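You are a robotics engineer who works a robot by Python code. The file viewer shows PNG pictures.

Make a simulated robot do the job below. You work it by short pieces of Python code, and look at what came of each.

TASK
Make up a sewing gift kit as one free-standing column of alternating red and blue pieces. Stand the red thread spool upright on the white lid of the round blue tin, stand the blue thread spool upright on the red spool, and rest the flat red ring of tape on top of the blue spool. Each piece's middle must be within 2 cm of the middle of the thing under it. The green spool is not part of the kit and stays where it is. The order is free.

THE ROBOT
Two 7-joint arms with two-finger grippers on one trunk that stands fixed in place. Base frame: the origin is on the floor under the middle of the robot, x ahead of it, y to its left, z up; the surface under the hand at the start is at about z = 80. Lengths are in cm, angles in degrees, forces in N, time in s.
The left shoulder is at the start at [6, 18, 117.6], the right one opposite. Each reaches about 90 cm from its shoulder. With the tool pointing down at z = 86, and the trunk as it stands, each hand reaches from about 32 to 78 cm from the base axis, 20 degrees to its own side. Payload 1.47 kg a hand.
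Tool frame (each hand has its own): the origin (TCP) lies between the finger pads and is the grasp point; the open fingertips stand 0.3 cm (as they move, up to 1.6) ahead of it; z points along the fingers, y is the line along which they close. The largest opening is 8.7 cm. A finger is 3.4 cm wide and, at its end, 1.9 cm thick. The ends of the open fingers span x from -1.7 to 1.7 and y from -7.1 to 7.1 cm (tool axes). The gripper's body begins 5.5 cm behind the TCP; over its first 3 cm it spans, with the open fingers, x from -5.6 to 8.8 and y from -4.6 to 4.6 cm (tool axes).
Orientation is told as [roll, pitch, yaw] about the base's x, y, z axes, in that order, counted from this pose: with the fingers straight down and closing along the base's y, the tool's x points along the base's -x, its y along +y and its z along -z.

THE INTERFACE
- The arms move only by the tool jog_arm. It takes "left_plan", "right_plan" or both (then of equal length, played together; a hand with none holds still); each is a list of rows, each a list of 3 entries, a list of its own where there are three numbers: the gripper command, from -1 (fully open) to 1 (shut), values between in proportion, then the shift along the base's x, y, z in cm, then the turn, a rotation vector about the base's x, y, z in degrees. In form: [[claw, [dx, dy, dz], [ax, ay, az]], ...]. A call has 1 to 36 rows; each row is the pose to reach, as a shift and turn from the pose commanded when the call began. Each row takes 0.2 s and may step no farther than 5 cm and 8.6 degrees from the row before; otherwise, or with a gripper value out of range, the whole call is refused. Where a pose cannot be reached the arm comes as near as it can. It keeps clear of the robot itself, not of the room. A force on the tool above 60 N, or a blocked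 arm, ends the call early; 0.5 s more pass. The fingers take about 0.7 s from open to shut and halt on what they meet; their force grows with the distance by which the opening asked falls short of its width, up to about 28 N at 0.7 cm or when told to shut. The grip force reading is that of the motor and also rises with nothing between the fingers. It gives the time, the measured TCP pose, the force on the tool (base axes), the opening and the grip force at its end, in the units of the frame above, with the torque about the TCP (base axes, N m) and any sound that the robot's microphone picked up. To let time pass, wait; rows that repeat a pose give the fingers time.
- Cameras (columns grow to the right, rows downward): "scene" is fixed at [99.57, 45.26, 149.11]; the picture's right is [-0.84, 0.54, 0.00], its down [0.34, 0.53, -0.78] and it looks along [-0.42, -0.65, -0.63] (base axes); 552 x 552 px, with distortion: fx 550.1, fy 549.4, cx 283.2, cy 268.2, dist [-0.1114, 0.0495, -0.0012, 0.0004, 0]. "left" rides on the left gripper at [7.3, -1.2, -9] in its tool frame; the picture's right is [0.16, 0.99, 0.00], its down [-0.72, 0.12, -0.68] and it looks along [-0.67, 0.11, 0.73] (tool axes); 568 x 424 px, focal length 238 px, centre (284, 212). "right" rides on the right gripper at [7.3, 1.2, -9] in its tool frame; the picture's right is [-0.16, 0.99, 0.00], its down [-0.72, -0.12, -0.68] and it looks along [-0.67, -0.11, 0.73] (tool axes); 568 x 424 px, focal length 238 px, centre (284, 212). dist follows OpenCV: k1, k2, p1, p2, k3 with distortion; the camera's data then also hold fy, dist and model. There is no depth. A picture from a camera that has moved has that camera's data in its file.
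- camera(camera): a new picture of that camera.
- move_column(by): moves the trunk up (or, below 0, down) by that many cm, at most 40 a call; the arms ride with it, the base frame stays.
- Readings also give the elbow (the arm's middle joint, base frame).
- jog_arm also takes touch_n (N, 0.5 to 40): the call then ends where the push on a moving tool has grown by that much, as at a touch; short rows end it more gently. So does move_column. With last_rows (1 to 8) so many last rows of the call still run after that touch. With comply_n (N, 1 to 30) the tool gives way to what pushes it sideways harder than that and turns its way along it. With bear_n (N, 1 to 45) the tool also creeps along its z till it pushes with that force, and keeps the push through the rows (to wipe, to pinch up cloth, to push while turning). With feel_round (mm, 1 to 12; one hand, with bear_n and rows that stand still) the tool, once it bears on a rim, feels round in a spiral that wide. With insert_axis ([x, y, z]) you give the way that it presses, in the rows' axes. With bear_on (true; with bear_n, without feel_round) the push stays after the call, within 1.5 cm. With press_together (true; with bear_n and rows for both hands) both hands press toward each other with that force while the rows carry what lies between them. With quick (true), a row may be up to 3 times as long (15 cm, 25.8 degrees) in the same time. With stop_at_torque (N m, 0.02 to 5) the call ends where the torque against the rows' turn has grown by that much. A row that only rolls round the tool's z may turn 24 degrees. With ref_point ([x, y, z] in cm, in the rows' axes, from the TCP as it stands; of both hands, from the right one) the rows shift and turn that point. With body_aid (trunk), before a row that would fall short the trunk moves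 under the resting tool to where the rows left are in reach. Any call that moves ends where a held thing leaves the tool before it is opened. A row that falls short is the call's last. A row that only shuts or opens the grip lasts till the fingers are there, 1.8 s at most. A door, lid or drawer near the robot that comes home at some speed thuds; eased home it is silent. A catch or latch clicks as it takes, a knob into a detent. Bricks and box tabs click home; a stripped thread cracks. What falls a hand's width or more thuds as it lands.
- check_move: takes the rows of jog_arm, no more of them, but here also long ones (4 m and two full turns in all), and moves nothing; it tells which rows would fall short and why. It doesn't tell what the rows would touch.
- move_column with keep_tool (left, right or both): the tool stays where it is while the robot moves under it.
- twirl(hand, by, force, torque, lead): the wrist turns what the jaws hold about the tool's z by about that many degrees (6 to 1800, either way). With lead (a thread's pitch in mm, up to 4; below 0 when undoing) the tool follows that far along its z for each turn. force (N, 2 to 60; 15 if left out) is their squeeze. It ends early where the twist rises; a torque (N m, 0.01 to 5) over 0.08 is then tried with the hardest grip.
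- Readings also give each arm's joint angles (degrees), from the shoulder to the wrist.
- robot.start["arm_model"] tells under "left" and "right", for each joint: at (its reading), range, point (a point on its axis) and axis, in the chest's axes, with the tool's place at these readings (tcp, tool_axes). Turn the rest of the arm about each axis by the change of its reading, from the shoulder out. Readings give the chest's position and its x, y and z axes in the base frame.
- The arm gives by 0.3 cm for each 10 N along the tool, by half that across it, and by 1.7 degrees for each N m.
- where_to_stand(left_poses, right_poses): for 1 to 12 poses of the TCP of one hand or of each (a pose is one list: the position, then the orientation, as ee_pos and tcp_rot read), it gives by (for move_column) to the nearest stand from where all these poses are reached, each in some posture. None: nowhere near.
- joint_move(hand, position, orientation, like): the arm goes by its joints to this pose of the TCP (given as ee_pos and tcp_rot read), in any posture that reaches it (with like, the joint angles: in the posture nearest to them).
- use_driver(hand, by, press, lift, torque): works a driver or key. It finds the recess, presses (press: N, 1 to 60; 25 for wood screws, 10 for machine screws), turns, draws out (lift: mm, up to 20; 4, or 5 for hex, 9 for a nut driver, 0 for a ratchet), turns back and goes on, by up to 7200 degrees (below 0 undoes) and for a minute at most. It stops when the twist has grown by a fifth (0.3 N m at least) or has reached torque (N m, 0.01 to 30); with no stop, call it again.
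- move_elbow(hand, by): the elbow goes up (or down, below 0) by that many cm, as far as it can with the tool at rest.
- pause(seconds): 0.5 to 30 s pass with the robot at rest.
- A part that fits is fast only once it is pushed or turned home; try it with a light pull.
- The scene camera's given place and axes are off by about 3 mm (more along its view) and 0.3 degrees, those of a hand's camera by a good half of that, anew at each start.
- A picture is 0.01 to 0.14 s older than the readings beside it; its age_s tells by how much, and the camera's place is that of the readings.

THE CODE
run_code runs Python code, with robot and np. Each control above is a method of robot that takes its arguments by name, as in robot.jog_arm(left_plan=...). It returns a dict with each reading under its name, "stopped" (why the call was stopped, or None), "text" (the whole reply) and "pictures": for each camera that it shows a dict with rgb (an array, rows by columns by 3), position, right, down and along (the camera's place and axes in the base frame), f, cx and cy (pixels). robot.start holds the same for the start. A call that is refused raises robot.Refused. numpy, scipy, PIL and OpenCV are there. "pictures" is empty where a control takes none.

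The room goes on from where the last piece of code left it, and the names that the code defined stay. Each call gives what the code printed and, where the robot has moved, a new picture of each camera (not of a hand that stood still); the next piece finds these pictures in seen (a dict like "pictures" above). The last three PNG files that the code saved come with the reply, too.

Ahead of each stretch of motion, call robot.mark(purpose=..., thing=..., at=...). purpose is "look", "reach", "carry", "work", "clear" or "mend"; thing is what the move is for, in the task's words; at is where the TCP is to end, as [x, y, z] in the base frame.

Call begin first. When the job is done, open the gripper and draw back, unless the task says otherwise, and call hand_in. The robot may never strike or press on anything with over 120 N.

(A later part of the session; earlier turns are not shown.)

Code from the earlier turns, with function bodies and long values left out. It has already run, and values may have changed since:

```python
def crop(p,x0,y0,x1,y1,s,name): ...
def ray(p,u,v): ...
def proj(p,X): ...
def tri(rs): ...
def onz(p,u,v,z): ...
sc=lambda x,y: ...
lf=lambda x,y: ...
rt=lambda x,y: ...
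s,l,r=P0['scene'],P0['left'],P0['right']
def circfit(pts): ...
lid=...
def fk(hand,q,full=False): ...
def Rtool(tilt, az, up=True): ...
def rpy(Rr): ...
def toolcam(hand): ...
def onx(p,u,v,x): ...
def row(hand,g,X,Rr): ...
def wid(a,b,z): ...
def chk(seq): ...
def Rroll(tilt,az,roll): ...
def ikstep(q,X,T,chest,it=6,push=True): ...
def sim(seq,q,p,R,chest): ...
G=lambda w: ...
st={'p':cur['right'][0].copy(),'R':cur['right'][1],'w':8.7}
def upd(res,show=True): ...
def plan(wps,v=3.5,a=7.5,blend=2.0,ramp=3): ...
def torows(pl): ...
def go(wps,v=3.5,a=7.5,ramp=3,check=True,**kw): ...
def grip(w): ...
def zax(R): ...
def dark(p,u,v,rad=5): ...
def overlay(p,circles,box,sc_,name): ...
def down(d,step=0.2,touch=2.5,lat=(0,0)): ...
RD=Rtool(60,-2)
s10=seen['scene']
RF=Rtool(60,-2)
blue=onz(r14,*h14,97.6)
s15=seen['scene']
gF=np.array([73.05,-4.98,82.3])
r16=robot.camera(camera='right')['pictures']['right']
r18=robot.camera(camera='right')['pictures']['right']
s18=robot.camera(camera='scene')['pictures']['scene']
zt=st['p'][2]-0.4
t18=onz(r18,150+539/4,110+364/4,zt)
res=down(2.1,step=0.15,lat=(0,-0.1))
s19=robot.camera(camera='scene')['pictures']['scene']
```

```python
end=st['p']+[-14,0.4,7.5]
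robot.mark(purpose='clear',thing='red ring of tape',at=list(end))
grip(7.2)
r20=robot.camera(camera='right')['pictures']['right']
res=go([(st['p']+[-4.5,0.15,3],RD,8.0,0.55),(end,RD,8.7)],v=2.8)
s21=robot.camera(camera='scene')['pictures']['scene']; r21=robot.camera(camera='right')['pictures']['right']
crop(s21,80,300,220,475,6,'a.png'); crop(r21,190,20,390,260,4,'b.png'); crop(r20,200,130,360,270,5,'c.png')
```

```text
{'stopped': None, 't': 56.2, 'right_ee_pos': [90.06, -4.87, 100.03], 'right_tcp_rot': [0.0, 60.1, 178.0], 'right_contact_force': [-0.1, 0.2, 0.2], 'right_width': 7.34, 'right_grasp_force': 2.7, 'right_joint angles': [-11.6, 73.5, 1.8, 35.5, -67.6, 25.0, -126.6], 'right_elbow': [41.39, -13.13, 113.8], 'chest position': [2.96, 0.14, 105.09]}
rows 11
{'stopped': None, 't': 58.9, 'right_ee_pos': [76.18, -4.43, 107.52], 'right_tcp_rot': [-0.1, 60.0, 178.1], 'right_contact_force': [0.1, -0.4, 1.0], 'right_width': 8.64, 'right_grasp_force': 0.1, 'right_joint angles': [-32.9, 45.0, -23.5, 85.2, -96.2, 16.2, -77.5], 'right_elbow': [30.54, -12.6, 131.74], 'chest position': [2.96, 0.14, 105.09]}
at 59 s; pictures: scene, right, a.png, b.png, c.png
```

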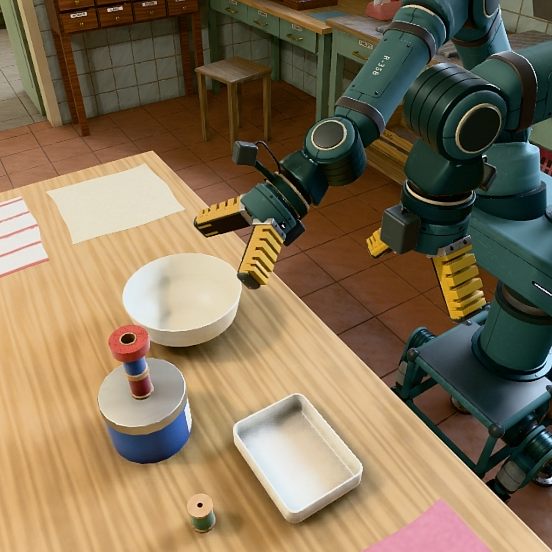

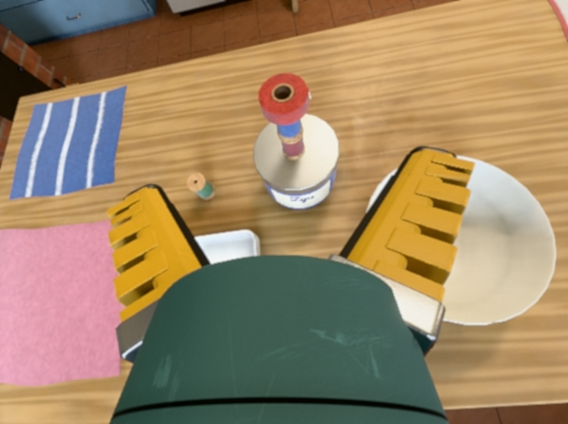

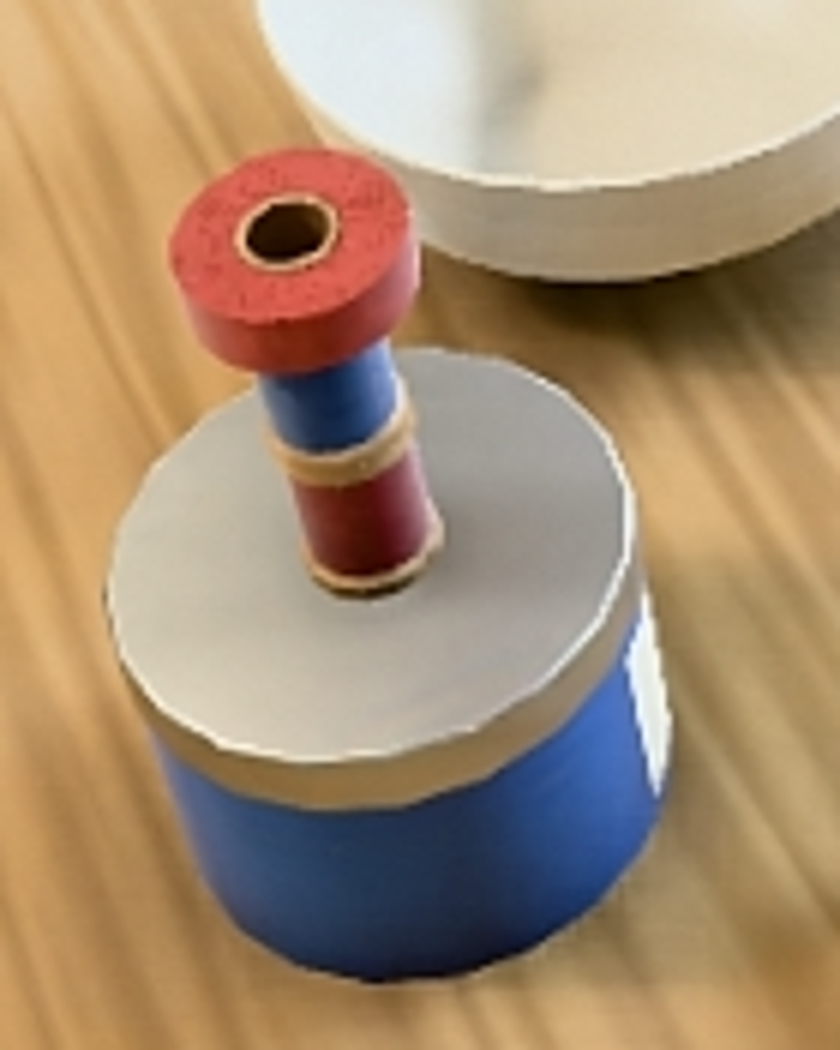

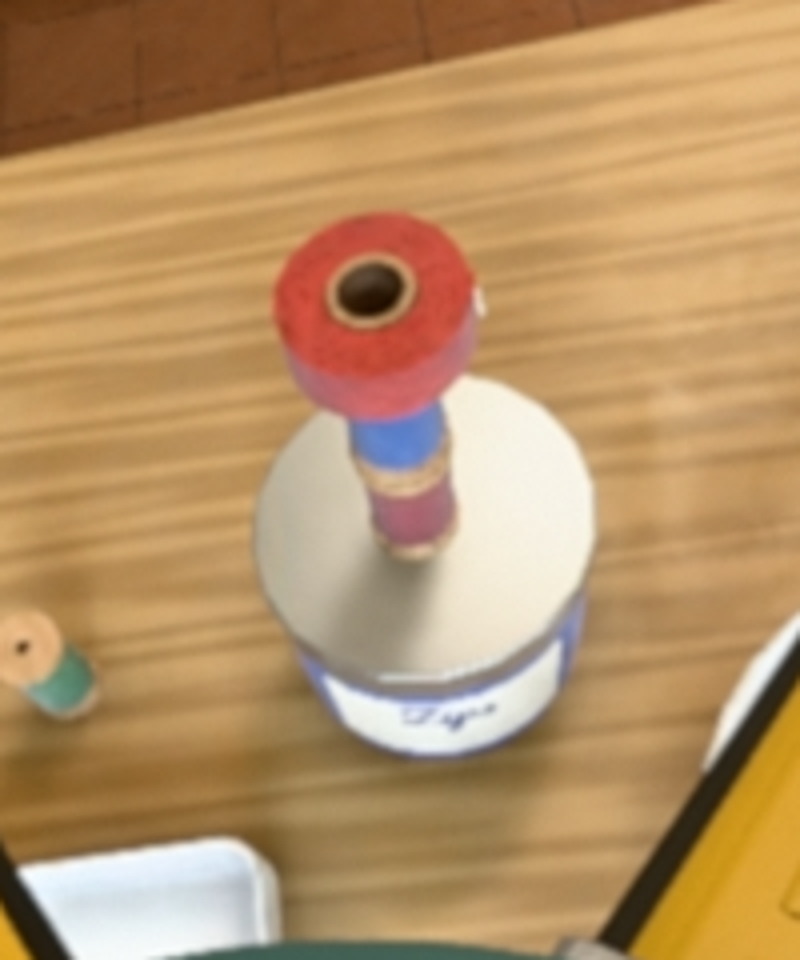

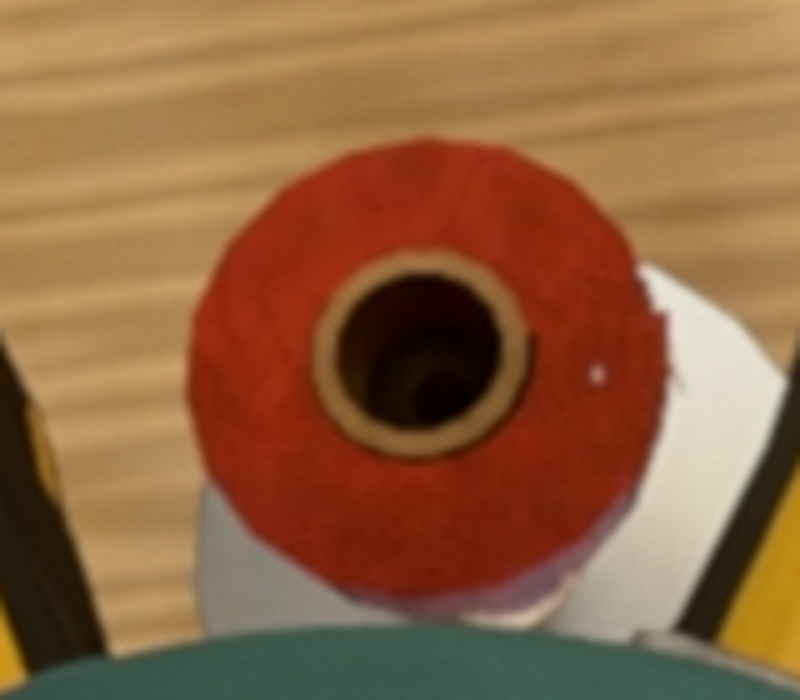

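```python
print('lid scene',circfit([onz(s,*sc(*q),88.95) for q in lid]))
print('red',onz(s10,*dark(s10,136,369,4),93.3).round(2),'blue',onz(s15,*dark(s15,130,347,4),97.7).round(2),'tape',onz(s21,80+289/6,300+231/6,99.5).round(2))
print('lid hand',circfit([onz(r21,190+x/4,20+y/4,88.95) for x,y in ((253,535),(290,440),(470,377),(560,425),(596,510),(560,615),(420,680),(300,635))]),'tape',onz(r21,190+371/4,20+290/4,99.6).round(2))
print('green px',dark(s,200,505,4),dark(s21,200,505,4))
```

```text
lid scene (array([90.45, -4.91]), np.float64(6.0), np.float64(0.097))
red [90.43 -4.92 93.3 ] blue [90.49 -4.91 97.7 ] tape [90.49 -4.72 99.5 ]
lid hand (array([90.08, -5.05]), np.float64(5.96), np.float64(0.041)) tape [89.95 -4.82 99.6 ]
green px (np.float64(199.97619047619048), np.float64(505.1350156829199)) (np.float64(199.97444997704562), np.float64(505.13728502313114))
at 59 s; pictures: none, as the robot has not moved
```

Request:
hand_in()

```text
Handed in.
```

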